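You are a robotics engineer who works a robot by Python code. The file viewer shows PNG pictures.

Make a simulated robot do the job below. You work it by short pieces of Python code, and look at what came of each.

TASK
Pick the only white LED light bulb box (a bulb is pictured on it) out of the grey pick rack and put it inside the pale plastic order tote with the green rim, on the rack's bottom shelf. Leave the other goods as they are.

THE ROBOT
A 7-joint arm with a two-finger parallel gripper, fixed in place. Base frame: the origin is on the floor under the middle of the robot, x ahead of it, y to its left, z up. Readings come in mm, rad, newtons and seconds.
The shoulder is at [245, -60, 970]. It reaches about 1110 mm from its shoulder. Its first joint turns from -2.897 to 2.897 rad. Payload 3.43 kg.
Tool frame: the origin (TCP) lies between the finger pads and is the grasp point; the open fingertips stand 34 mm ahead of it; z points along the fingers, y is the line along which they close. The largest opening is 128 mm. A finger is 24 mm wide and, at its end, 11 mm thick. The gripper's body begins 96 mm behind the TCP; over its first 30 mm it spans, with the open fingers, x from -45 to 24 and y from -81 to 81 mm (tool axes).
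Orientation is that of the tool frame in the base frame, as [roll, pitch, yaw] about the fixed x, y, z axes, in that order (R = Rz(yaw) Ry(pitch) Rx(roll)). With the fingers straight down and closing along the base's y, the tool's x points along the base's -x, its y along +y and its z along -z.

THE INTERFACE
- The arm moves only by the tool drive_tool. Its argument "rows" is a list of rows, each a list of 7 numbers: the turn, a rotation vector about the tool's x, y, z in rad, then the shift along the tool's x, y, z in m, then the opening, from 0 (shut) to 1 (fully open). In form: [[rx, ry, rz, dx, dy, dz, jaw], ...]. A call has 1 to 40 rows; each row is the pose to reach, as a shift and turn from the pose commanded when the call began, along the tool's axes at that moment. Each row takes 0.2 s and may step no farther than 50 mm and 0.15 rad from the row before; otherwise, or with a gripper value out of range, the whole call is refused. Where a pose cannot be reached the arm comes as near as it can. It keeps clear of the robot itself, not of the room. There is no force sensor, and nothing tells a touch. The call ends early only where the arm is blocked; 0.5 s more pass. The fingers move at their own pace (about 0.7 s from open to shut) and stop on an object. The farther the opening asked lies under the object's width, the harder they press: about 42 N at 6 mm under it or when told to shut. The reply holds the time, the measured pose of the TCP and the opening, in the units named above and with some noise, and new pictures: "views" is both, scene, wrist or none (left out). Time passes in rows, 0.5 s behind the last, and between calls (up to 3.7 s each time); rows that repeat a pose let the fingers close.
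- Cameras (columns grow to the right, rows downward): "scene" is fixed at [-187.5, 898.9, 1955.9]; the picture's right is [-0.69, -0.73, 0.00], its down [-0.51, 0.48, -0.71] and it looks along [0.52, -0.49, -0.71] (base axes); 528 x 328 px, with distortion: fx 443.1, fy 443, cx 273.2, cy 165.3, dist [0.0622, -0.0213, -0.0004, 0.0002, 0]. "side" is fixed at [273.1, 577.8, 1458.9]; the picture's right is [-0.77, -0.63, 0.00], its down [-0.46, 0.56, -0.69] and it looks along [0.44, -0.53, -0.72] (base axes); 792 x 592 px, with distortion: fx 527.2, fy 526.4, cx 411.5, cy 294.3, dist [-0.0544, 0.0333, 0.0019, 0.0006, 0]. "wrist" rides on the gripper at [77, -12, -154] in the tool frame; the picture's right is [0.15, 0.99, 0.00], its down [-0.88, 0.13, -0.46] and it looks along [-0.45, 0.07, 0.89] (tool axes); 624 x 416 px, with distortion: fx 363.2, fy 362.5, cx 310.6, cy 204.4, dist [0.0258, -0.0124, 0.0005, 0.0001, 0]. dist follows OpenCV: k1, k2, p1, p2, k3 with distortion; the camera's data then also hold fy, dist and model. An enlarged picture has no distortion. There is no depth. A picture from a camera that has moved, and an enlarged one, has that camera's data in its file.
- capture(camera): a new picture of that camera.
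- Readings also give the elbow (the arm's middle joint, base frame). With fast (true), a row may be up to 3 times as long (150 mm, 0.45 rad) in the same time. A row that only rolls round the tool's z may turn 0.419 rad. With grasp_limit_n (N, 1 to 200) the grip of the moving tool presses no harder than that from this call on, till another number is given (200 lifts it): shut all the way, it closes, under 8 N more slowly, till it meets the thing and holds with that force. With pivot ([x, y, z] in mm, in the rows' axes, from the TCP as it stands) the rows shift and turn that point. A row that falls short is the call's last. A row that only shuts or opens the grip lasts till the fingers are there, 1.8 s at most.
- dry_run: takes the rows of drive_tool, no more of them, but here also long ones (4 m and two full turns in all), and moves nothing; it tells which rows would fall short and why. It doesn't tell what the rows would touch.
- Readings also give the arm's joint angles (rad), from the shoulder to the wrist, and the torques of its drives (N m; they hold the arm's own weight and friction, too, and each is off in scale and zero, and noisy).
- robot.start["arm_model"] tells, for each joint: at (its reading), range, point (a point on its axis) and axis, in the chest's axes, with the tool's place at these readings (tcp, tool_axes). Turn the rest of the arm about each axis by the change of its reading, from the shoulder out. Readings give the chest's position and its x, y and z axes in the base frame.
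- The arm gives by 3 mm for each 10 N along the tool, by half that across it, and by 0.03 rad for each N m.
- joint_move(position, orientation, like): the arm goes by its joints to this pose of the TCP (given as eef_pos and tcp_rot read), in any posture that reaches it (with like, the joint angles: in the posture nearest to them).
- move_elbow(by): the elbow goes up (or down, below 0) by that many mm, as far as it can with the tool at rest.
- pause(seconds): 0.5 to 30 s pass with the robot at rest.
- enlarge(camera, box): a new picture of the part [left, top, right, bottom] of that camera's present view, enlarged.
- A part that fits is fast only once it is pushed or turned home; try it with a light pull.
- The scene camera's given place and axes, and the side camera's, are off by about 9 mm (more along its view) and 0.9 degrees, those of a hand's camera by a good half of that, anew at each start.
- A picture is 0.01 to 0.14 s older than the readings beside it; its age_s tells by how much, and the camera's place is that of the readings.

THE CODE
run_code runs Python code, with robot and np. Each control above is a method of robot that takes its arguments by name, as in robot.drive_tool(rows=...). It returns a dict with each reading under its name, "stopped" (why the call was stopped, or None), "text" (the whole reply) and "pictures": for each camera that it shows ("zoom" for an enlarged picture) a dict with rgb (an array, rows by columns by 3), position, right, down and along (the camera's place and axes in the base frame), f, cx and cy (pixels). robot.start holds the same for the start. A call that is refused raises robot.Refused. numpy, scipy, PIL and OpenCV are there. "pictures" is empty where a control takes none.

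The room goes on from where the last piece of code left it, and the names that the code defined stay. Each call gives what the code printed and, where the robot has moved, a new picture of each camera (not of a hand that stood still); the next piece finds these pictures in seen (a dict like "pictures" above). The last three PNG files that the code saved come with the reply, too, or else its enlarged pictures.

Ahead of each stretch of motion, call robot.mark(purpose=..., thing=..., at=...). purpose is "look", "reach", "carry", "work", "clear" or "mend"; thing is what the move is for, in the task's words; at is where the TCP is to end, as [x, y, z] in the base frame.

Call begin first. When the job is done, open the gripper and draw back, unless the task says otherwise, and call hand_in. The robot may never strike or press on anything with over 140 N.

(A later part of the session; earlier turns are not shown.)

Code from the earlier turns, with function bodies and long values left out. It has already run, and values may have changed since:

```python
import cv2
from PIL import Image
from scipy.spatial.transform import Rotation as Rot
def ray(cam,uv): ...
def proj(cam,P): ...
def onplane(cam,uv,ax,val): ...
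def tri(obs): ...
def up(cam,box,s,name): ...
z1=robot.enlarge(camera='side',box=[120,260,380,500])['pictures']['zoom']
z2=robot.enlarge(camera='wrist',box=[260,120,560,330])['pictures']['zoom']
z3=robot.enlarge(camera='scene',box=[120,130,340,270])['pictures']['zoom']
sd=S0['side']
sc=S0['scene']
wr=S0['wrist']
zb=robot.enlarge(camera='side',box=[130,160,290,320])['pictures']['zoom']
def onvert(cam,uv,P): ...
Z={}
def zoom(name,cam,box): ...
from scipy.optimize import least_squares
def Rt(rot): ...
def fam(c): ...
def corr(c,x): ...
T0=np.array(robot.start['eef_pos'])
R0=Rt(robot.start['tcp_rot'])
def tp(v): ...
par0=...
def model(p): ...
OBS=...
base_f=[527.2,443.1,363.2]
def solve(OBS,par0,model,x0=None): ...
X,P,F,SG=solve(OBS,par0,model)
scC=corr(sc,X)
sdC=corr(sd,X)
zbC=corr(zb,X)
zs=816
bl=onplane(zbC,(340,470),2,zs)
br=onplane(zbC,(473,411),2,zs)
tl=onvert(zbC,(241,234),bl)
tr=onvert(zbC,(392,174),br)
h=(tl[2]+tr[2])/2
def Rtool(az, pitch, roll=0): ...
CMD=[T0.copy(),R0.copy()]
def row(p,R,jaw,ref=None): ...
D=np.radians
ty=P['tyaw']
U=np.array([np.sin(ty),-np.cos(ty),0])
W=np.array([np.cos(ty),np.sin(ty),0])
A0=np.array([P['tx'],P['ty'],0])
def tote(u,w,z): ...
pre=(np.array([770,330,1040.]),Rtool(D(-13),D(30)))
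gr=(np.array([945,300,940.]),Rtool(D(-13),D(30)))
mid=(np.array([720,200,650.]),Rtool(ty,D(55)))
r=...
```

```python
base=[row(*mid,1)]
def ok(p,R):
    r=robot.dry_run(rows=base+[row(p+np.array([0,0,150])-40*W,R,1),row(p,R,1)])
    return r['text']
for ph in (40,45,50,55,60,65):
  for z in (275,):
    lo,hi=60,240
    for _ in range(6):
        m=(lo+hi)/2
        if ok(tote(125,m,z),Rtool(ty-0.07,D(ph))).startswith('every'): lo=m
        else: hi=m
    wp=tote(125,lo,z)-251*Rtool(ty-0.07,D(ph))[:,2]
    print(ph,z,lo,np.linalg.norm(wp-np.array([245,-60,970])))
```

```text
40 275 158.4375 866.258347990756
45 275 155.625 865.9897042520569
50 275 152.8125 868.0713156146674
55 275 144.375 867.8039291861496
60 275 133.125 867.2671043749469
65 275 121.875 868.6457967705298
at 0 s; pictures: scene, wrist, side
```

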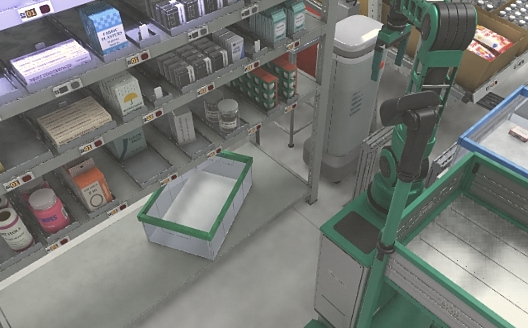

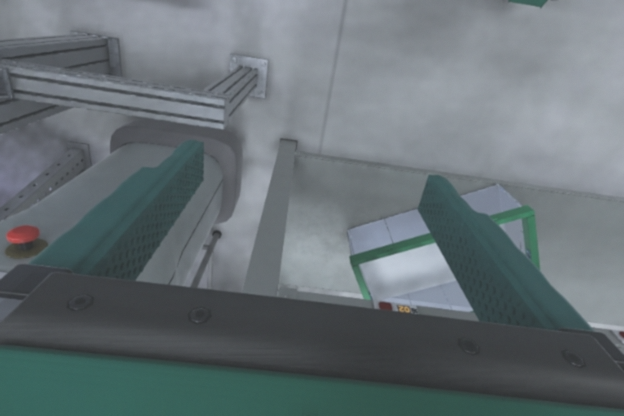

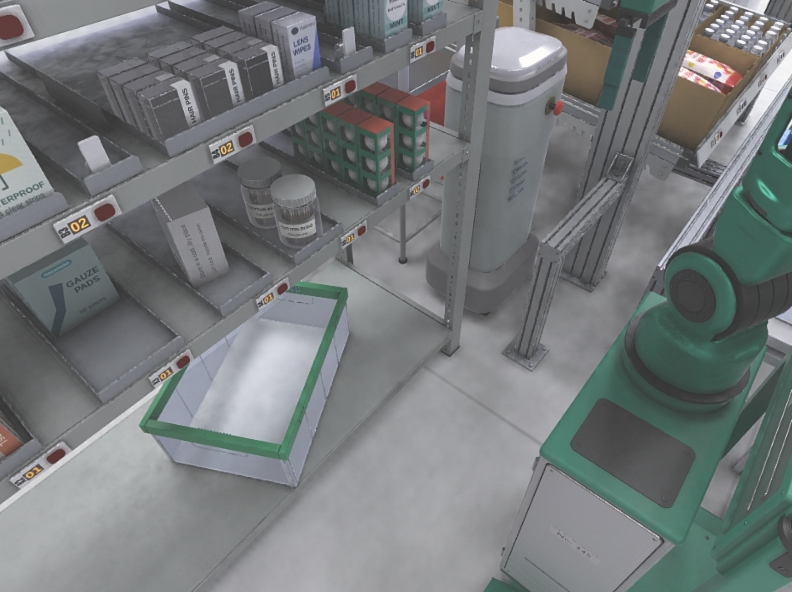

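```python
from scipy.spatial.transform import Slerp
def wcam(p,R):
    c=dict(wr);B=R0.T@np.stack([wr['right'],wr['down'],wr['along']],1);o=R0.T@(np.array(wr['position'])-T0)
    c['position']=np.array(p)+R@o;c['right'],c['down'],c['along']=(R@B).T;return c
boxpts=[[950,334,822],[935,271,822],[950,334,960],[935,271,960],[1015,252,960],[1015,252,822]]
for p,az,ph in [((690,90,1045),8,48),((690,90,1045),0,48),((690,60,1045),10,50),((710,110,1040),5,45)]:
    print(p,az,ph,proj(wcam(p,Rtool(D(az),D(ph))),boxpts).round().tolist())
def path(wps,step=40,ang=0.11,ease=True,nmin=3):
    # wps: list of (p,R,jaw) from the present pose on; smooth curve through them
    from scipy.interpolate import PchipInterpolator
    Ps=np.array([w[0] for w in wps],float);Ra=wps[0][1]
    rv=np.array([Rot.from_matrix(Ra.T@w[1]).as_rotvec() for w in wps]);J=np.array([w[2] for w in wps],float)
    s=np.r_[0,np.cumsum([max(np.linalg.norm(Ps[i+1]-Ps[i])/step,np.linalg.norm(rv[i+1]-rv[i])/ang,1e-3) for i in range(len(wps)-1)])]
    f=PchipInterpolator(s,np.c_[Ps,rv,J])
    n=max(nmin,int(np.ceil(s[-1]))+(2 if ease else 0))
    v=np.ones(n)
    if ease and n>=4: v[0]=v[-1]=0.35;v[1]=v[-2]=0.75
    t=np.cumsum(v)/v.sum()*s[-1]
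    return [(q[:3],Ra@Rot.from_rotvec(q[3:6]).as_matrix(),float(np.clip(q[6],0,1))) for q in f(t)]
JAW=[1.0]
LOG=[]
def go(poses,**kw):
    r=robot.drive_tool(rows=[[float(x) for x in row(*q)] for q in poses],**kw)
    CMD[0],CMD[1]=np.array(poses[-1][0],float),poses[-1][1];JAW[0]=poses[-1][2]
    LOG.append(r);print(r['text'])
    Rm=Rt(r['tcp_rot']);print('err',np.array(r['eef_pos'])-CMD[0],Rot.from_matrix(Rm@CMD[1].T).as_rotvec())
    return r
def here(): return (CMD[0].copy(),CMD[1].copy(),JAW[0])
W1=(np.array([690,80,1045.]),Rtool(D(8),D(48)),1)
pp=path([here(),W1]);print(len(pp),robot.dry_run(rows=[row(*q) for q in pp])['text'])
```

```text
(690, 90, 1045) 8 48 [[441.0, 152.0], [407.0, 138.0], [445.0, 242.0], [407.0, 231.0], [368.0, 243.0], [372.0, 160.0]]
(690, 90, 1045) 0 48 [[478.0, 145.0], [439.0, 133.0], [486.0, 239.0], [443.0, 229.0], [404.0, 244.0], [405.0, 158.0]]
(690, 60, 1045) 10 50 [[448.0, 166.0], [416.0, 152.0], [454.0, 254.0], [419.0, 243.0], [378.0, 255.0], [379.0, 173.0]]
(710, 110, 1040) 5 45 [[453.0, 130.0], [415.0, 116.0], [456.0, 227.0], [414.0, 217.0], [375.0, 229.0], [379.0, 141.0]]
13 every row is in reach
at 0 s; pictures: scene, wrist, side
```

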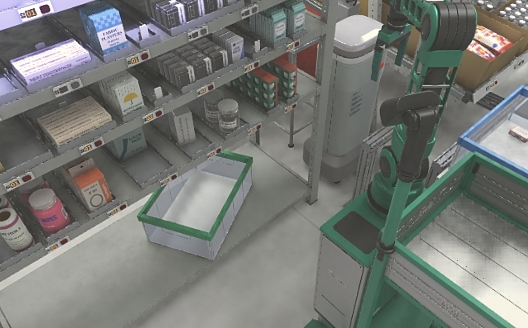

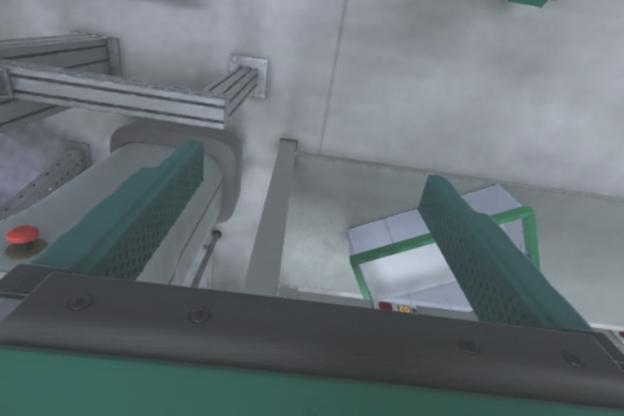

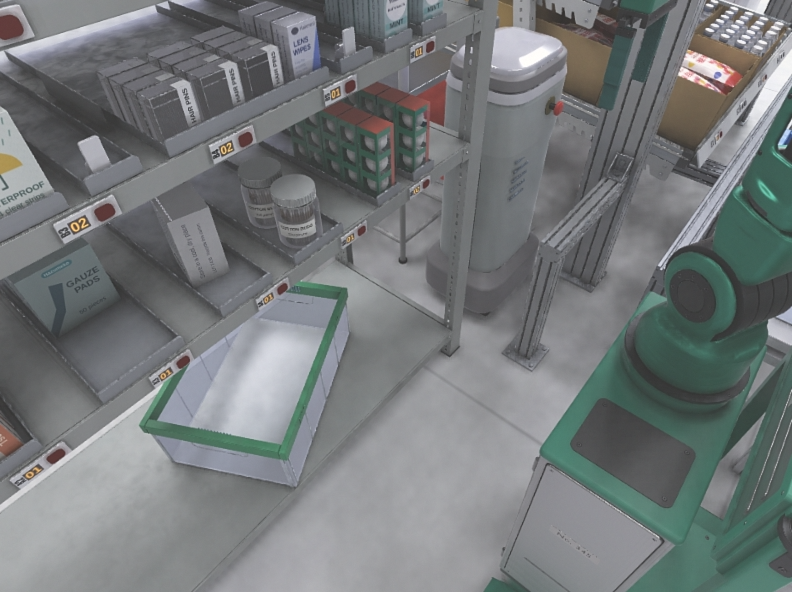

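```python
W1=(np.array([700,115,1042.]),Rtool(D(7),D(46)),1)
robot.mark(purpose='reach',thing='white LED light bulb box',at=[940,301,948])
r=go(path([here(),W1]))
w1=robot.capture(camera='wrist')['pictures']['wrist']
zw1=robot.enlarge(camera='wrist',box=[300,90,520,260])['pictures']['zoom']
```

```text
time_s: 3.9
eef_pos: [698.2, 115.3, 1042.3]
tcp_rot: [3.141, 0.769, -3.021]
finger_gap: 128.1
joint angles: [-0.045, -0.22, 0.466, 2.375, 0.199, 0.227, 0.298]
joint torques: [-0.83, -5.32, -2.22, -14.27, 0.72, -0.95, 0.28]
elbow: [179.8, -46.8, 1422.0]
joints allow a turn about the tool's z of: [2.618, -3.142]
chest position: [257.8, -0.2, 965.7]
chest axes: [[0.9999, 0.0, -0.0135], [0.0, 1.0, 0.0], [0.0135, 0.0, 0.9999]]
err [-1.8  0.3  0.3] [ 0.001 -0.001 -0.001]
at 4 s; pictures: scene, wrist, side, 071_zoom.png
```

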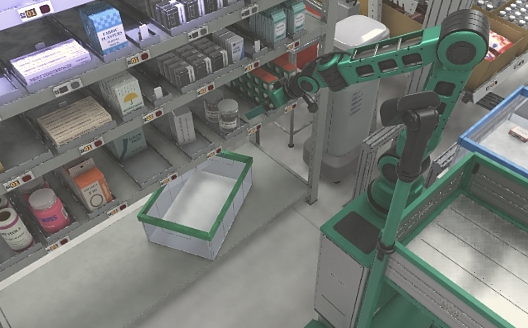

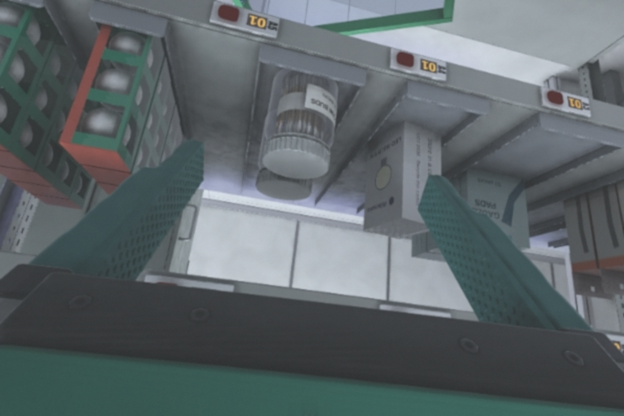

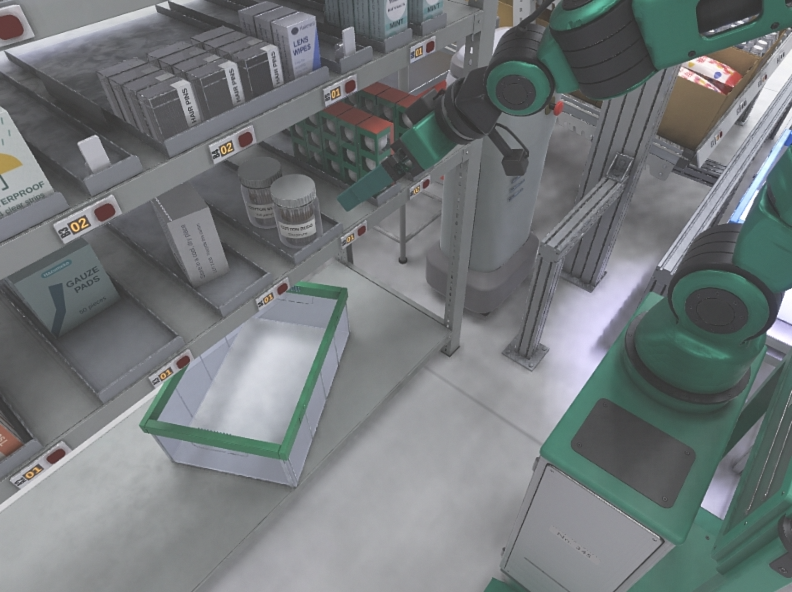

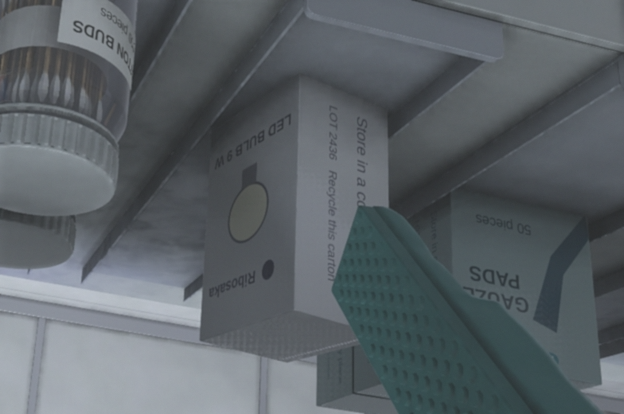

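```python
Z['w1']=w1;Z['zw1']=zw1
zoom('s_hand1','side',[325,20,575,220])
zoom('w1_a','wrist',[195,0,465,110])
zoom('w1_b','wrist',[350,110,460,250])
```

```text
at 4 s; pictures: 073_zoom.png, 074_zoom.png, 075_zoom.png
```

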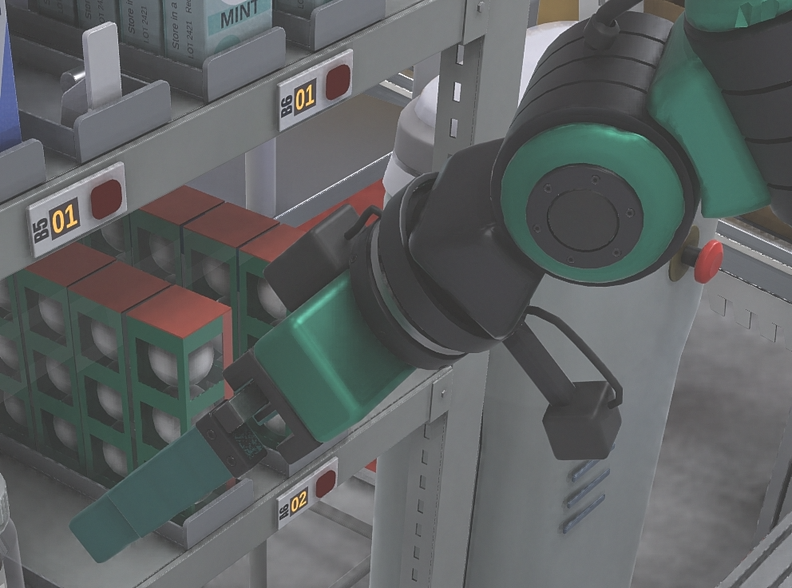

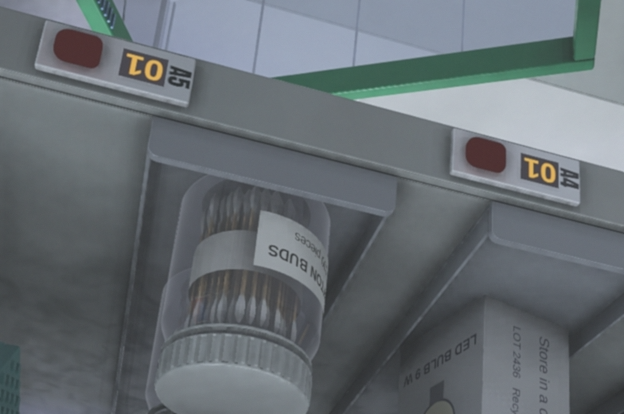

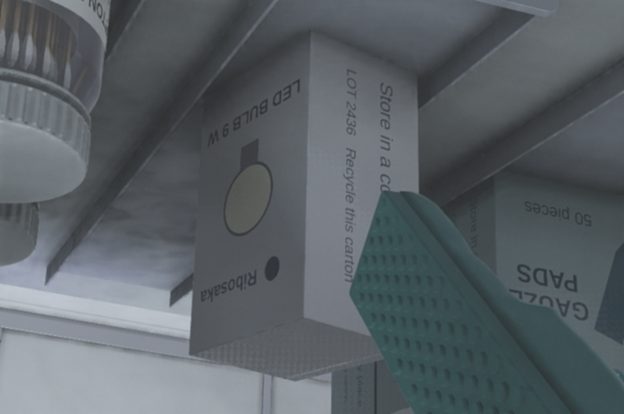

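```python
zoom('w1_c','wrist',[130,250,470,340])
zoom('w1_d','wrist',[490,50,624,170])
zoom('s_cam1','side',[450,95,560,185])
```

```text
at 4 s; pictures: 076_zoom.png, 077_zoom.png, 078_zoom.png
```

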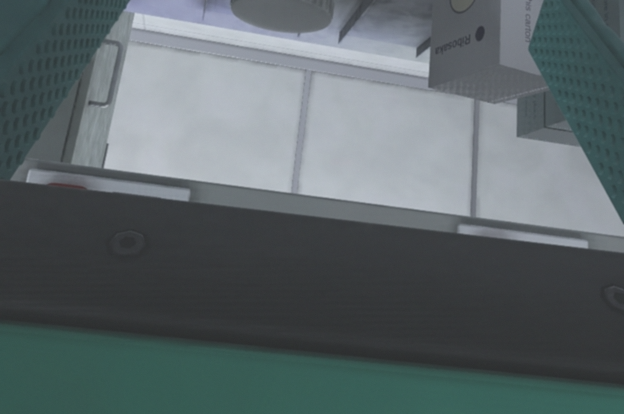

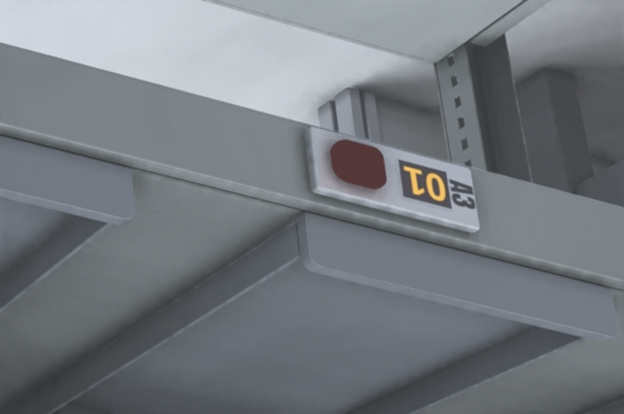

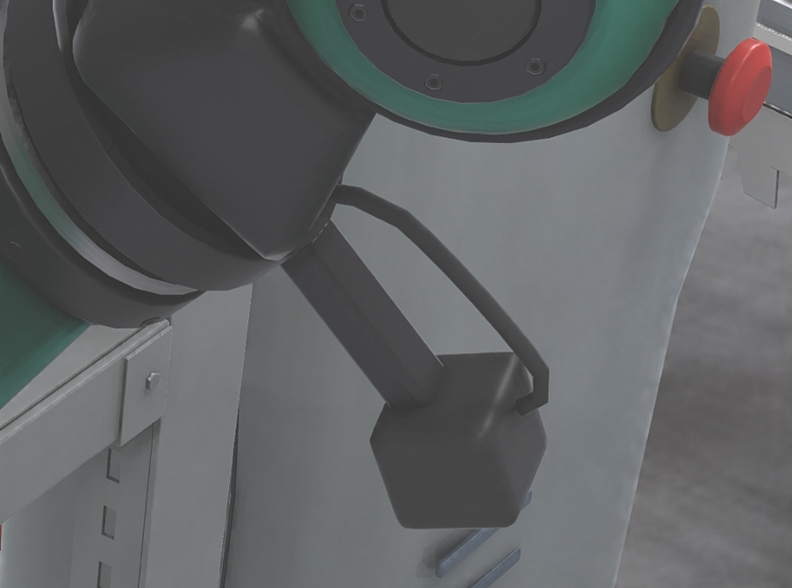

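```python
T1=np.array(LOG[0]['eef_pos']);R1=Rt(LOG[0]['tcp_rot'])
Z['c_box']=robot.enlarge(camera='scene',box=[150,95,220,155])['pictures']['zoom']
par1=dict(P);par1.update(qx=940,qy=300,qz=822,qyaw=-.23,qw=65,qd=85,qh=138)
def model1(p):
    M=model(p)
    f=np.array([np.cos(p['qyaw']),np.sin(p['qyaw']),0]);l=np.array([-f[1],f[0],0]);o=np.array([p['qx'],p['qy'],p['qz']]);h=np.array([0,0,p['qh']])
    for a,sa in (('l',1),('r',-1)):
        for b,sb in (('f',0),('k',1)):
            for c,s_ in (('b',0),('t',1)):
                M['q'+c+a+b]=o+l*sa*p['qw']/2+f*sb*p['qd']+h*s_
    M['Dd']=M['C']+M['B']-M['A']
    return M
OBS1=[o for o in OBS if o[0] not in('e1','e2')]+[('qtlf','zb',(241,234)),('qtrf','zb',(392,174)),('qblf','zb',(340,470)),('qbrf','zb',(473,411)),
('qtlf','c_box',(203,123)),('qtrf','c_box',(297,91)),('qblf','c_box',(233,277)),('qbrf','c_box',(324,247)),
('qbrf','w1_b',(311,32)),('qblf','w1_b',(417,75)),('qtrf','w1_b',(304,318)),('qtrk','w1_b',(189,354)),('qtlk','w1_b',(294,380)),('qbrk','w1_b',(203,97)),
('l5','w1_a',(78,48)),('l4','w1_a',(486,155)),('l3','w1_d',(358,164)),('C','w1_a',(594,60))]
par1={k:v for k,v in par1.items()}
X,P1,F,SG=solve(OBS1,par1,model1)
print(X[:18].reshape(3,6))
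print({k:(round(float(v),3),round(float(SG[k]),2)) for k,v in P1.items()})
for i,o in enumerate(OBS1):
    if np.abs(F[2*i:2*i+2]).max()>1.2: print(o,F[2*i:2*i+2])
```

```text
code12:64: RuntimeWarning: invalid value encountered in sqrt
  return s.x,dict(zip(keys,s.x[18:])),s.fun,dict(zip(keys,np.sqrt(np.diag(cov))[18:]))
[[-6.33   0.523  8.694 -6.817  4.398  1.182]
 [-1.954  3.284  1.48  -8.738 -9.753 -3.836]
 [-1.886 -0.798 -6.825 -5.598 -3.609 -1.87 ]]
{'tx': (845.272, 3.17), 'ty': (331.814, 3.17), 'tyaw': (0.498, 0.0), 'tL': (528.208, 2.36), 'tW': (364.556, 2.18), 'tz': (343.971, 2.95), 'tzb': (138.726, 3.79), 'ins': (8.297, 0.95), 'bx': (664.018, 3.66), 'by': (-519.556, 3.4), 'bz': (12.172, 3.11), 'bs': (44.883, 0.77), 'ps': (58.838, 0.77), 'fx': (852.533, 3.9), 'fy': (-336.626, 3.51), 'fw': (59.621, 2.57), 'ex': (652.618, 0.0), 'ey': (-494.663, nan), 'ez': (503.808, nan), 'ew': (49.271, nan), 'lx': (846.986, 1.88), 'lz': (798.912, 1.68), 'ryaw': (0.003, 0.0), 'l6': (-169.379, 1.49), 'l5': (31.836, 1.1), 'l4': (231.58, 1.58), 'l3': (431.545, 2.53), 'l2': (631.855, 3.36), 'qx': (937.65, 2.44), 'qy': (304.018, 1.79), 'qz': (821.725, 2.0), 'qyaw': (-0.252, 0.01), 'qw': (64.986, 0.93), 'qd': (83.023, 2.1), 'qh': (138.161, 1.16)}
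('l+', 'w_tote', (244, 97)) [-0.369  2.004]
('plmp', 's_foot', (443, 506)) [-0.755  1.643]
('C', 's_t1', (39, 232)) [0.559 1.253]
('B', 'w_tote', (70, 245)) [-0.439 -1.404]
('Bb', 'z3', (314, 130)) [ 0.392 -1.324]
('l6', 'w_tote', (160, 351)) [0.136 1.803]
('qbrk', 'w1_b', (203, 97)) [0.457 1.321]
('C', 'w1_a', (594, 60)) [-0.105  3.545]
at 4 s; pictures: 079_zoom.png
```

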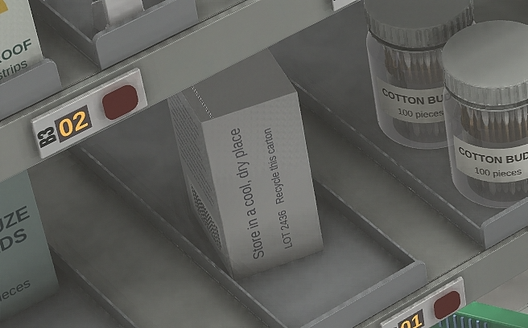

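```python
C={n:corr(Z[n],X) for n in Z}
for uv in [(192,181),(457,216),(600,236)]: print('Blip',onplane(C['w1_c'],uv,0,853))
for uv in [(190,199),(588,248)]: print('Blabel',onplane(C['w1_c'],uv,0,847))
for uv in [(0,281),(190,181)]: print('Blip side',onplane(C['sd'],uv,0,853))
print('A low',onplane(C['w1_a'],(300,86),0,853),'A top',onplane(C['w1_a'],(300,146),0,853),'lip',onplane(C['w1_a'],(560,253),0,855))
def toolplane(cam,uv,T,R,y):
    o,v=ray(cam,uv);o=R.T@(o-T);v=R.T@v;return o+v*(y-o[1])/v[1]
print('cam pos in tool',R1.T@(C['sd']['position']-T1))
for uv in [(372,440),(400,526),(515,526),(547,440),(512,353),(480,430),(388,403),(283,263),(332,222),(549,400)]:
    print(uv,[toolplane(C['s_cam1'],uv,T1,R1,y).round() for y in (-24,-12,0)])
for uv in [(263,272),(290,315),(345,205),(378,210),(253,347),(322,443),(223,375),(415,370),(432,175),(455,355)]:
    print(uv,[toolplane(C['s_hand1'],uv,T1,R1,y).round() for y in (-20,0,20,65)])
im=np.array(Z['s_hand1']['rgb']).astype(np.uint8).copy()
def drawpts(im,cam,pts,col=(255,0,0),closed=False):
    q=proj(cam,pts).round().astype(np.int32);cv2.polylines(im,[q],closed,col,1,cv2.LINE_AA)
tt=lambda L:[T1+R1@np.array(v,float) for v in L]
for y in (-81,81): drawpts(im,C['s_hand1'],tt([(24,y,-96),(-45,y,-96),(-45,y,-126),(24,y,-126)]),closed=True)
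for y in (64,75,-64): drawpts(im,C['s_hand1'],tt([(12,y,34),(-12,y,34),(-12,y,-60),(12,y,-60)]),(255,255,0),closed=True)
drawpts(im,C['s_hand1'],tt([(0,0,0),(0,0,-251)]),(0,255,255))
drawpts(im,C['s_hand1'],tt([(0,0,-154),(77,-12,-154)]),(0,255,255))
Image.fromarray(im).save('ov.png')
```

```text
Blip [ 853.      84.239 1068.875]
Blip [ 853.     214.644 1069.201]
Blip [ 853.     293.458 1069.955]
Blabel [ 847.      84.624 1077.397]
Blabel [ 847.     282.597 1077.094]
Blip side [ 853.     554.245 1068.923]
Blip side [ 853.     320.841 1066.709]
A low [853.    135.946 781.897] A top [853.    139.278 816.879] lip [855.    275.918 840.09 ]
cam pos in tool [ -27.803  509.262 -543.258]
(372, 440) [array([  75.,  -24., -144.]), array([  73.,  -12., -153.]), array([  70.,    0., -162.])]
(400, 526) [array([  92.,  -24., -138.]), array([  90.,  -12., -147.]), array([  87.,    0., -156.])]
(515, 526) [array([ 103.,  -24., -160.]), array([ 100.,  -12., -169.]), array([  97.,    0., -177.])]
(547, 440) [array([  91.,  -24., -176.]), array([  89.,  -12., -185.]), array([  86.,   -0., -193.])]
(512, 353) [array([  74.,  -24., -180.]), array([  72.,  -12., -189.]), array([  69.,    0., -197.])]
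(480, 430) [array([  84.,  -24., -166.]), array([  81.,  -12., -174.]), array([  79.,    0., -183.])]
(388, 403) [array([  70.,  -24., -152.]), array([  68.,  -12., -161.]), array([  66.,    0., -170.])]
(283, 263) [array([  37.,  -24., -150.]), array([  36.,  -12., -159.]), array([  35.,    0., -168.])]
(332, 222) [array([  36.,  -24., -164.]), array([  35.,  -12., -173.]), array([  33.,    0., -181.])]
(549, 400) [array([  85.,  -24., -181.]), array([  82.,  -12., -190.]), array([  80.,    0., -198.])]
(263, 272) [array([-46., -20., -69.]), array([-45.,   0., -87.]), array([ -45.,   20., -105.]), array([ -43.,   65., -145.])]
(290, 315) [array([-24., -20., -67.]), array([-24.,   0., -85.]), array([ -25.,   20., -103.]), array([ -25.,   65., -143.])]
(345, 205) [array([ -45.,  -20., -127.]), array([ -45.,   -0., -142.]), array([ -44.,   20., -158.]), array([ -43.,   65., -194.])]
(378, 210) [array([ -35.,  -20., -139.]), array([ -35.,    0., -154.]), array([ -35.,   20., -169.]), array([ -34.,   65., -204.])]
(253, 347) [array([-23., -20., -37.]), array([-24.,   0., -56.]), array([-24.,  20., -75.]), array([ -24.,   65., -118.])]
(322, 443) [array([ 31., -20., -36.]), array([ 29.,   0., -55.]), array([ 26.,  20., -74.]), array([  21.,   65., -118.])]
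(223, 375) [array([-22., -20., -10.]), array([-22.,   0., -30.]), array([-22.,  20., -51.]), array([-23.,  65., -96.])]
(415, 370) [array([  27.,  -20., -107.]), array([  25.,    0., -123.]), array([  23.,   20., -140.]), array([  18.,   65., -177.])]
(432, 175) [array([ -33.,  -20., -170.]), array([ -32.,    0., -184.]), array([ -32.,   20., -198.]), array([ -32.,   65., -230.])]
(455, 355) [array([  31.,  -20., -129.]), array([  29.,    0., -145.]), array([  27.,   20., -160.]), array([  22.,   65., -195.])]
at 4 s; pictures: ov.png
```

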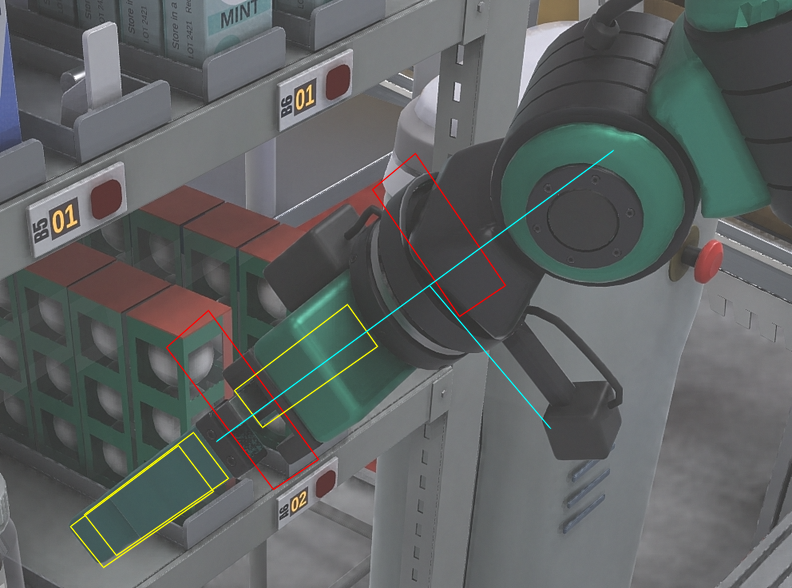

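```python
Z['s_g']=robot.enlarge(camera='side',box=[0,220,190,400])['pictures']['zoom']
C['s_g']=corr(Z['s_g'],X)
print('gauze br',onplane(C['sd'],(120.3,298.5),2,822),'bl',onplane(C['sd'],(58,337),2,822))
print('gauze br wrist',onplane(C['zw1'],(452,193),2,822),onplane(C['zw1'],(588,217),2,822))
g=onplane(C['sd'],(120.3,298.5),2,822);print(onvert(C['sd'],(89,243),g))
print('jar',onplane(C['sd'],(299,236),2,822))
# tote inner floor edges, seen by the side camera
M=model1(P1);ty=P1['tyaw'];U=np.array([np.sin(ty),-np.cos(ty),0]);W=np.array([np.cos(ty),np.sin(ty),0]);A0=np.array([P1['tx'],P1['ty'],0])
def tc(p): return np.array([(p-A0)@U,(p-A0)@W,p[2]])
for zz in (139,145,151):
    print(zz,[tc(onplane(C['s_t2'],uv,2,zz)).round() for uv in [(68,321),(488,384)]],[tc(onplane(C['s_t1'],uv,2,zz)).round() for uv in [(262,218),(352,50)]])
print('rim inner',[tc(onplane(C['s_t1'],uv,2,344)).round(1) for uv in [(631,311),(752,0),(790,0),(82,208)]])
```

```text
gauze br [1019.797  428.549  822.   ] bl [1020.847  533.996  822.   ]
gauze br wrist [1024.861  433.784  822.   ] [1019.097  537.145  822.   ]
[1019.544  427.302  942.87 ]
jar [906.235 134.416 822.   ]
139 [array([526., 345., 139.]), array([526.,  88., 139.])] [array([130., 361., 139.]), array([268., 360., 139.])]
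145 [array([521., 342., 145.]), array([521.,  86., 145.])] [array([127., 357., 145.]), array([265., 357., 145.])]
151 [array([517., 339., 151.]), array([517.,  83., 151.])] [array([124., 354., 151.]), array([261., 353., 151.])]
rim inner [array([ 18. ,  16.4, 344. ]), array([231.6,  15.8, 344. ]), array([236. ,  -7.5, 344. ]), array([ 20.6, 350.5, 344. ])]
at 4 s; pictures: 080_zoom.png
```

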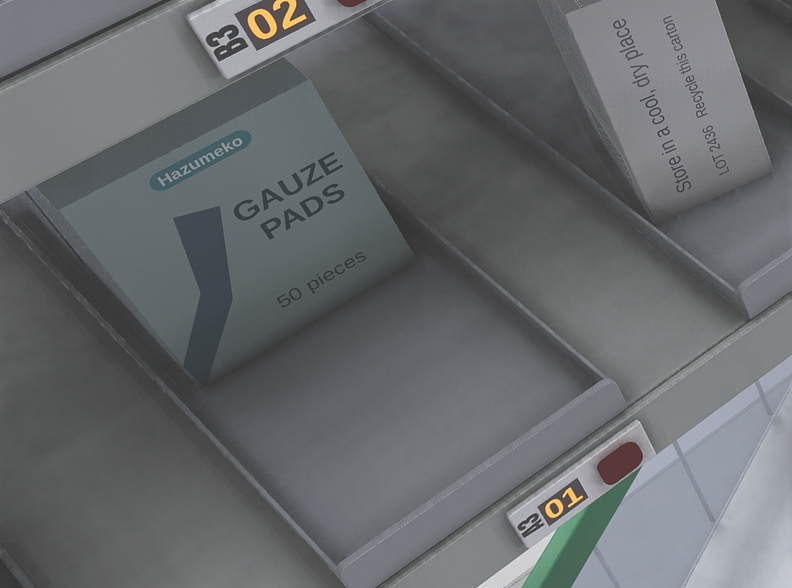

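```python
qyaw=P1['qyaw'];fq=np.array([np.cos(qyaw),np.sin(qyaw),0]);Zu=np.array([0,0,1.])
TH=D(33);RG=Rtool(qyaw,TH)
G=np.array([P1['qx'],P1['qy'],P1['qz']+P1['qh']-18])+3*fq
preA=G-150*fq+52*Zu;preB=G-70*fq+24*Zu
pp=path([here(),(np.array([745,270,1018.]),Rtool(D(-6),D(37)),1),(preA,RG,1),(preB,RG,1)],step=36)
for q in pp: print(q[0].round(),Rot.from_matrix(q[1]).as_euler('xyz').round(2))
print(robot.dry_run(rows=[row(*q) for q in pp]+[row(G,RG,1)])['text'])
robot.mark(purpose='reach',thing='white LED light bulb box',at=[float(x) for x in G])
r=go(pp)
Z['w2']=robot.capture(camera='wrist')['pictures']['wrist']
zoom('s_h2','side',[130,120,400,330])
```

```text
[ 701.  127. 1041.] [-3.14  0.78 -3.03]
[ 705.  153. 1039.] [-3.14  0.81 -3.07]
[ 713.  185. 1034.] [-3.14  0.84 -3.11]
[ 723.  216. 1029.] [-3.14  0.87  3.13]
[ 735.  246. 1023.] [-3.14  0.9   3.08]
[ 747.  275. 1017.] [3.14 0.93 3.03]
[ 763.  309. 1009.] [-3.14  0.96  2.96]
[783. 336. 999.] [-3.14  0.99  2.9 ]
[807. 341. 989.] [3.14 0.99 2.89]
[835. 337. 979.] [3.14 0.99 2.89]
[860. 328. 970.] [3.14 0.99 2.89]
[873. 321. 966.] [3.14 0.99 2.89]
every row is in reach
time_s: 6.8
eef_pos: [872.2, 321.9, 968.8]
tcp_rot: [3.141, 0.998, 2.887]
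finger_gap: 128.1
joint angles: [-0.668, 0.625, 0.417, 1.67, 1.154, 0.093, 0.585]
joint torques: [-0.84, -29.46, 1.55, -11.84, 1.74, -1.18, 0.26]
elbow: [466.0, 138.0, 1315.2]
joints allow a turn about the tool's z of: [2.443, -3.665]
chest position: [258.0, -0.2, 965.6]
chest axes: [[0.9999, 0.0, -0.0138], [0.0, 1.0, 0.0], [0.0138, 0.0, 0.9999]]
err [-0.568  1.169  2.914] [-0.    -0.003 -0.002]
at 7 s; pictures: scene, wrist, side, 084_zoom.png
```

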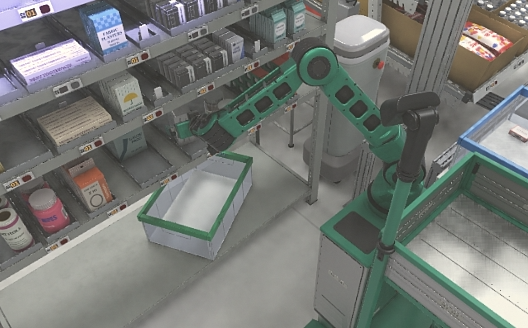

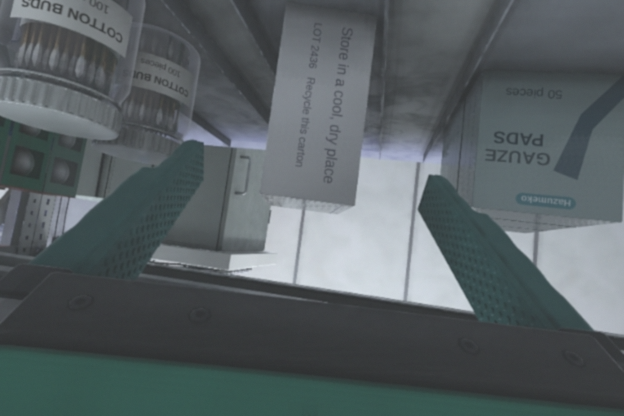

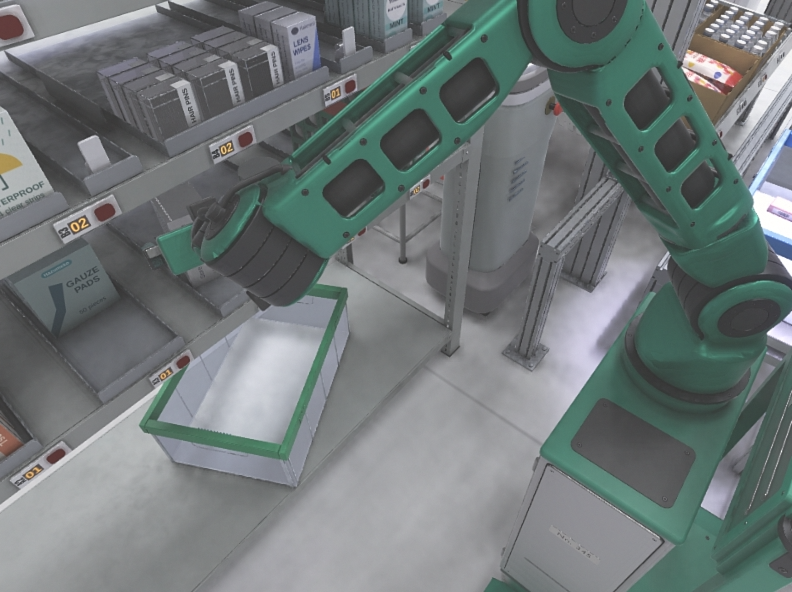

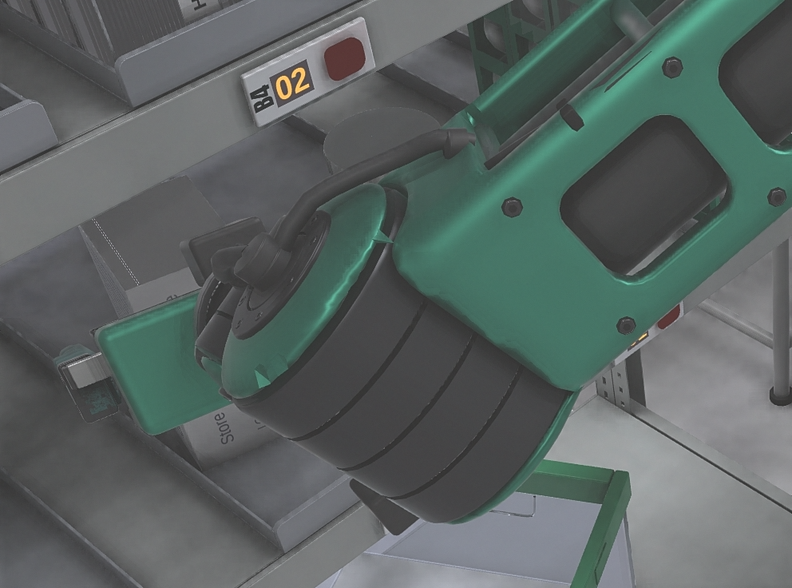

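```python
zoom('w2_a','wrist',[235,0,405,230])
zoom('w2_b','wrist',[230,160,400,330])
c2=corr(Z['w2_a'],X);M=model1(P1)
print({k:proj(c2,M[k])[0].round(1) for k in M if k[0]=='q'})
c2=corr(Z['w2_b'],X)
print({k:proj(c2,M[k])[0].round(1) for k in M if k[:2]=='qt'}, proj(c2,[[853,300,1068.5],[853,350,1068.5]]))
print(Z['w2']['position'],Z['w2_a']['position'],wcam(CMD[0],CMD[1])['position'])
```

```text
{'qblf': array([415.4,  31.7]), 'qtlf': array([376.3, 373.1]), 'qblk': array([375.1, 126.4]), 'qtlk': array([344.1, 386.6]), 'qbrf': array([254. ,   4.9]), 'qtrf': array([205.2, 350.2]), 'qbrk': array([252.3, 107.1]), 'qtrk': array([215.7, 369.6])}
{'qtlf': array([410.9, 115.8]), 'qtlk': array([367.5, 134.1]), 'qtrf': array([180. ,  84.9]), 'qtrk': array([194.2, 111.2])} [[106.507 651.309]
 [393.011 719.13 ]]
[704.4 352.9 986.2] [704.4 352.9 986.2] [704.013 352.072 984.251]
at 7 s; pictures: 086_zoom.png, 087_zoom.png
```

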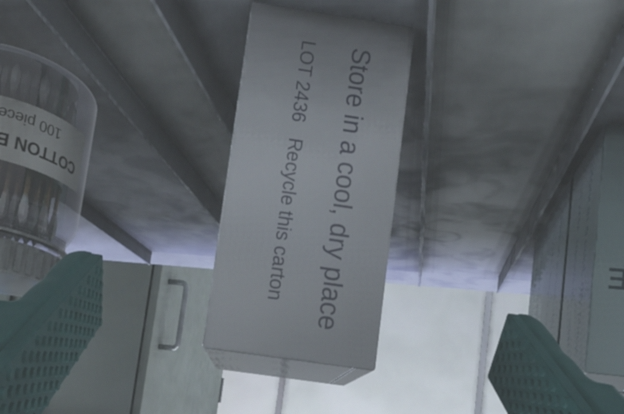

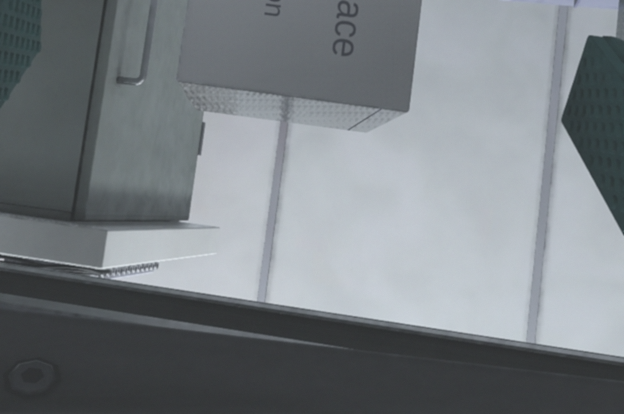

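```python
G2=G-2*Zu
robot.mark(purpose='reach',thing='white LED light bulb box',at=[float(x) for x in G2])
p0=CMD[0].copy()
pp=[(p0+(G2-p0)*t-Zu*3*np.sin(np.pi*t),RG,1) for t in (0.2,0.55,0.85,1.0)]+[(G2,RG,0)]
r=go(pp,grasp_limit_n=22)
Z['w3']=robot.capture(camera='wrist')['pictures']['wrist']
zoom('c_h3','scene',[140,80,260,165])
```

```text
time_s: 11.2
eef_pos: [937.5, 303.9, 942.5]
tcp_rot: [3.139, 0.996, 2.886]
finger_gap: 64.2
joint angles: [-0.604, 0.702, 0.367, 1.573, 1.059, 0.049, 0.517]
joint torques: [-1.08, -30.47, 2.69, -11.82, 1.51, -1.14, 0.24]
elbow: [503.3, 134.6, 1292.0]
joints allow a turn about the tool's z of: [2.618, -3.665]
chest position: [258.0, -0.2, 965.6]
chest axes: [[0.9999, 0.0, -0.0138], [0.0, 1.0, 0.0], [0.0138, 0.0, 0.9999]]
err [-3.055  0.63   2.614] [ 0.001 -0.001 -0.001]
at 11 s; pictures: scene, wrist, side, 090_zoom.png
```

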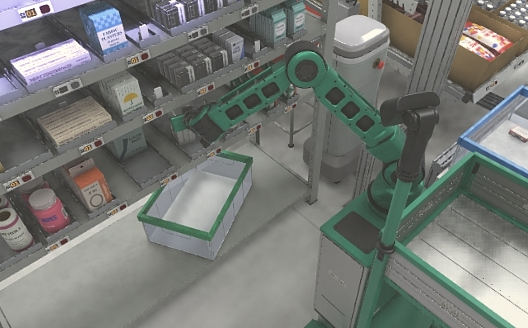

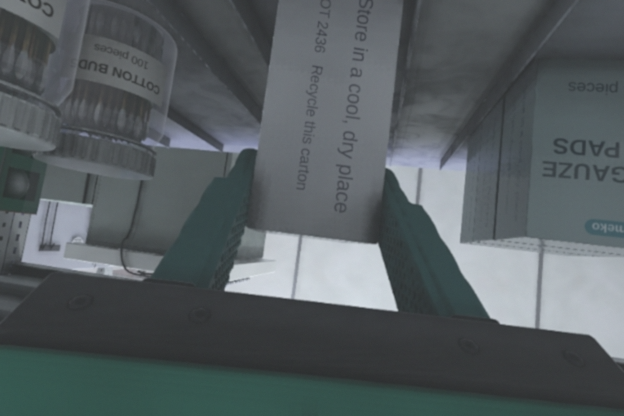

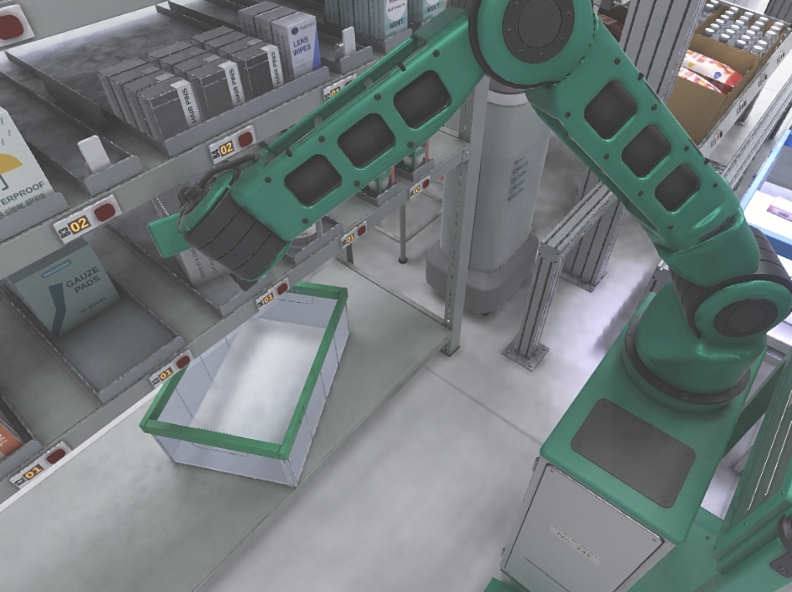

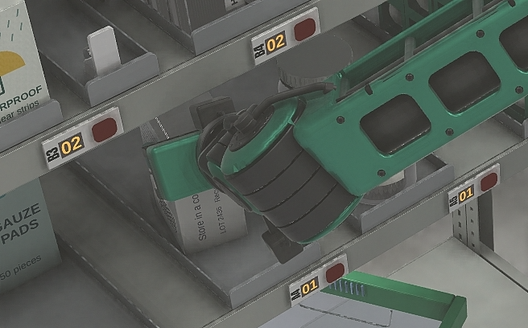

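```python
Tg=np.array(LOG[-1]['eef_pos']);Rg=Rt(LOG[-1]['tcp_rot'])
M=model1(P1);BK=[k for k in M if k[0]=='q']
BT={k:Rg.T@(M[k]-Tg) for k in BK}
c3=corr(Z['w3'],X);print('pred',{k:proj(c3,M[k])[0].round(1) for k in ('qtlf','qtrf')})
print({k:v.round(1) for k,v in BT.items()})
def tote(u,w,z): return A0+u*U+w*W+np.array([0,0,z])
SH=np.array([245,-60,970.])
def armpts(p,R):
    w=p-251*R[:,2];d=w-SH;L=np.linalg.norm(d);n=d/L;a,b=457.6,407.
    s=(a*a-b*b+L*L)/(2*L);h=np.sqrt(max(a*a-s*s,0));upv=Zu-n*n[2];upv/=np.linalg.norm(upv);e=SH+n*s+upv*h
    return [(w,65)]+[(w+(e-w)*t,85 if t<.3 else 65) for t in np.linspace(.2,1,9)]
def dA(q):  # distance to everything from shelf A upward
    return np.hypot(max(845-q[0],0),max(780-q[2],0))
def check(pp):
    for p,R,j in pp:
        bx=np.array([p+R@BT[k] for k in BK]);bb=np.array([p+R@BT[k] for k in BK if k[1]=='b'])
        t=np.array([tc(b) for b in bb])
        print(p.round(),'arm-rack %.0f'%min(dA(q)-r_ for q,r_ in armpts(p,R)),'box x %.0f..%.0f z %.0f..%.0f'%(bx[:,0].min(),bx[:,0].max(),bx[:,2].min(),bx[:,2].max()),'ymax %.0f'%bb[:,1].max(),'bottom w %.0f..%.0f'%(t[:,1].min(),t[:,1].max()))
g=CMD[0].copy()
wps=[here(),(g+[-12,-1,9],RG,0),(g+[-70,-4,39],RG,0),(g+[-140,-10,52],Rtool(D(-8),TH),0),(g+[-205,-22,40],Rtool(D(0),TH),0),
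 (np.array([705,262,900.]),Rtool(D(10),D(34)),0),(np.array([705,205,720.]),Rtool(D(23),D(36)),0),(np.array([745,165,600.]),Rtool(ty,D(38)),0),(tote(145,-85,520),Rtool(ty,D(40)),0)]
pp=path(wps,step=38)
# gentler first rows
pp=[(g+[-2,0,3],RG,0)]+pp
check(pp);print(len(pp),robot.dry_run(rows=[row(*q) for q in pp])['text'])
```

```text
pred {'qtlf': array([378.1, 246.5]), 'qtrf': array([244.8, 229.8])}
{'qblf': array([101.4,  32.5,  65.7]), 'qtlf': array([-14.6,  32.7,  -9.4]), 'qblk': array([ 56.2,  32.6, 135.4]), 'qtlk': array([-59.7,  32.8,  60.3]), 'qbrf': array([101.2, -32.5,  65.8]), 'qtrf': array([-14.7, -32.3,  -9.3]), 'qbrk': array([ 56.1, -32.4, 135.4]), 'qtrk': array([-59.9, -32.2,  60.3])}
[939. 303. 943.] arm-rack 45 box x 930..1027 z 822..960 ymax 335 bottom w 46..151
[930. 302. 948.] arm-rack 54 box x 922..1019 z 827..965 ymax 334 bottom w 38..143
[906. 301. 963.] arm-rack 78 box x 898..995 z 842..980 ymax 333 bottom w 17..122
[873. 299. 978.] arm-rack 111 box x 864..961 z 857..996 ymax 331 bottom w -14..91
[837. 297. 988.] arm-rack 149 box x 830..925 z 867..1005 ymax 329 bottom w -46..60
[800. 293. 992.] arm-rack 189 box x 795..887 z 871..1009 ymax 325 bottom w -78..28
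[760. 287. 987.] arm-rack 231 box x 758..844 z 866..1005 ymax 320 bottom w -114..-9
[731. 280. 977.] arm-rack 259 box x 731..815 z 856..994 ymax 314 bottom w -140..-36
[714. 272. 945.] arm-rack 275 box x 710..800 z 824..963 ymax 312 bottom w -158..-56
[705. 263. 905.] arm-rack 280 box x 698..793 z 783..922 ymax 309 bottom w -168..-69
[705. 253. 870.] arm-rack 277 box x 695..794 z 747..887 ymax 303 bottom w -172..-75
[705. 242. 834.] arm-rack 272 box x 693..794 z 711..851 ymax 295 bottom w -177..-81
[705. 231. 798.] arm-rack 262 box x 691..795 z 674..815 ymax 286 bottom w -182..-88
[705. 219. 762.] arm-rack 252 box x 689..795 z 638..780 ymax 277 bottom w -187..-96
[705. 207. 727.] arm-rack 242 box x 687..795 z 602..744 ymax 267 bottom w -192..-103
[708. 195. 692.] arm-rack 224 box x 688..798 z 566..709 ymax 256 bottom w -196..-109
[718. 180. 657.] arm-rack 188 box x 696..808 z 530..674 ymax 243 bottom w -194..-109
[733. 169. 623.] arm-rack 161 box x 709..822 z 496..640 ymax 232 bottom w -187..-104
[749. 165. 594.] arm-rack 144 box x 724..839 z 466..611 ymax 228 bottom w -175..-92
[772. 164. 567.] arm-rack 132 box x 745..861 z 439..584 ymax 227 bottom w -157..-74
[801. 164. 543.] arm-rack 122 box x 774..891 z 414..560 ymax 226 bottom w -132..-49
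[827. 164. 527.] arm-rack 101 box x 799..917 z 397..544 ymax 225 bottom w -111..-28
[840. 164. 520.] arm-rack 91 box x 811..930 z 390..537 ymax 225 bottom w -100..-17
23 every row is in reach
at 11 s; pictures: scene, wrist, side
```

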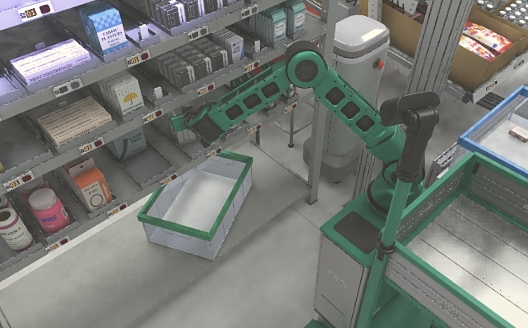

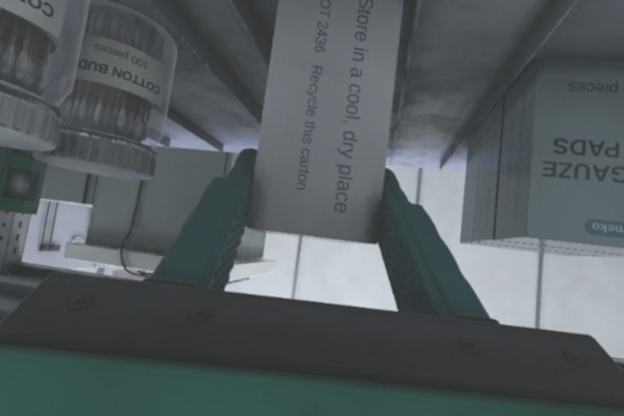

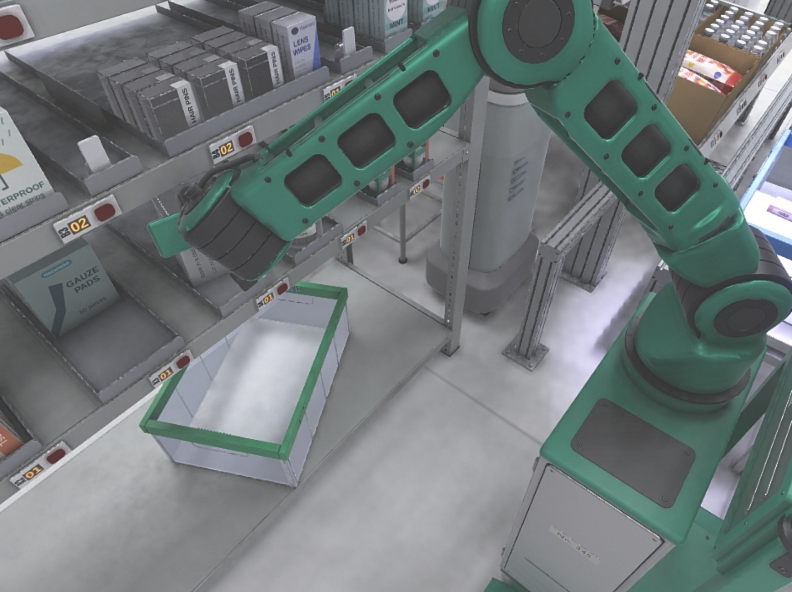

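```python
robot.mark(purpose='carry',thing='white LED light bulb box',at=[float(x) for x in tote(145,135,280)])
r=go(pp)
Z['w4']=robot.capture(camera='wrist')['pictures']['wrist']
zoom('s_h4','side',[200,270,480,480])
```

```text
time_s: 16.4
eef_pos: [838.5, 164.8, 521.4]
tcp_rot: [-3.136, 0.871, -2.638]
finger_gap: 64.2
joint angles: [0.127, 1.293, 0.429, 2.059, -0.138, -0.932, -0.752]
joint torques: [-1.11, -30.76, 7.7, 0.05, -1.77, -0.96, 0.23]
elbow: [693.6, -101.2, 1056.9]
joints allow a turn about the tool's z of: [4.538, -4.014]
chest position: [258.1, -0.2, 965.6]
chest axes: [[0.9999, 0.0, -0.0138], [0.0, 1.0, 0.0], [0.0138, 0.0, 0.9999]]
err [-1.394  0.978  1.4  ] [-0.004 -0.     0.001]
at 16 s; pictures: scene, wrist, side, 096_zoom.png
```

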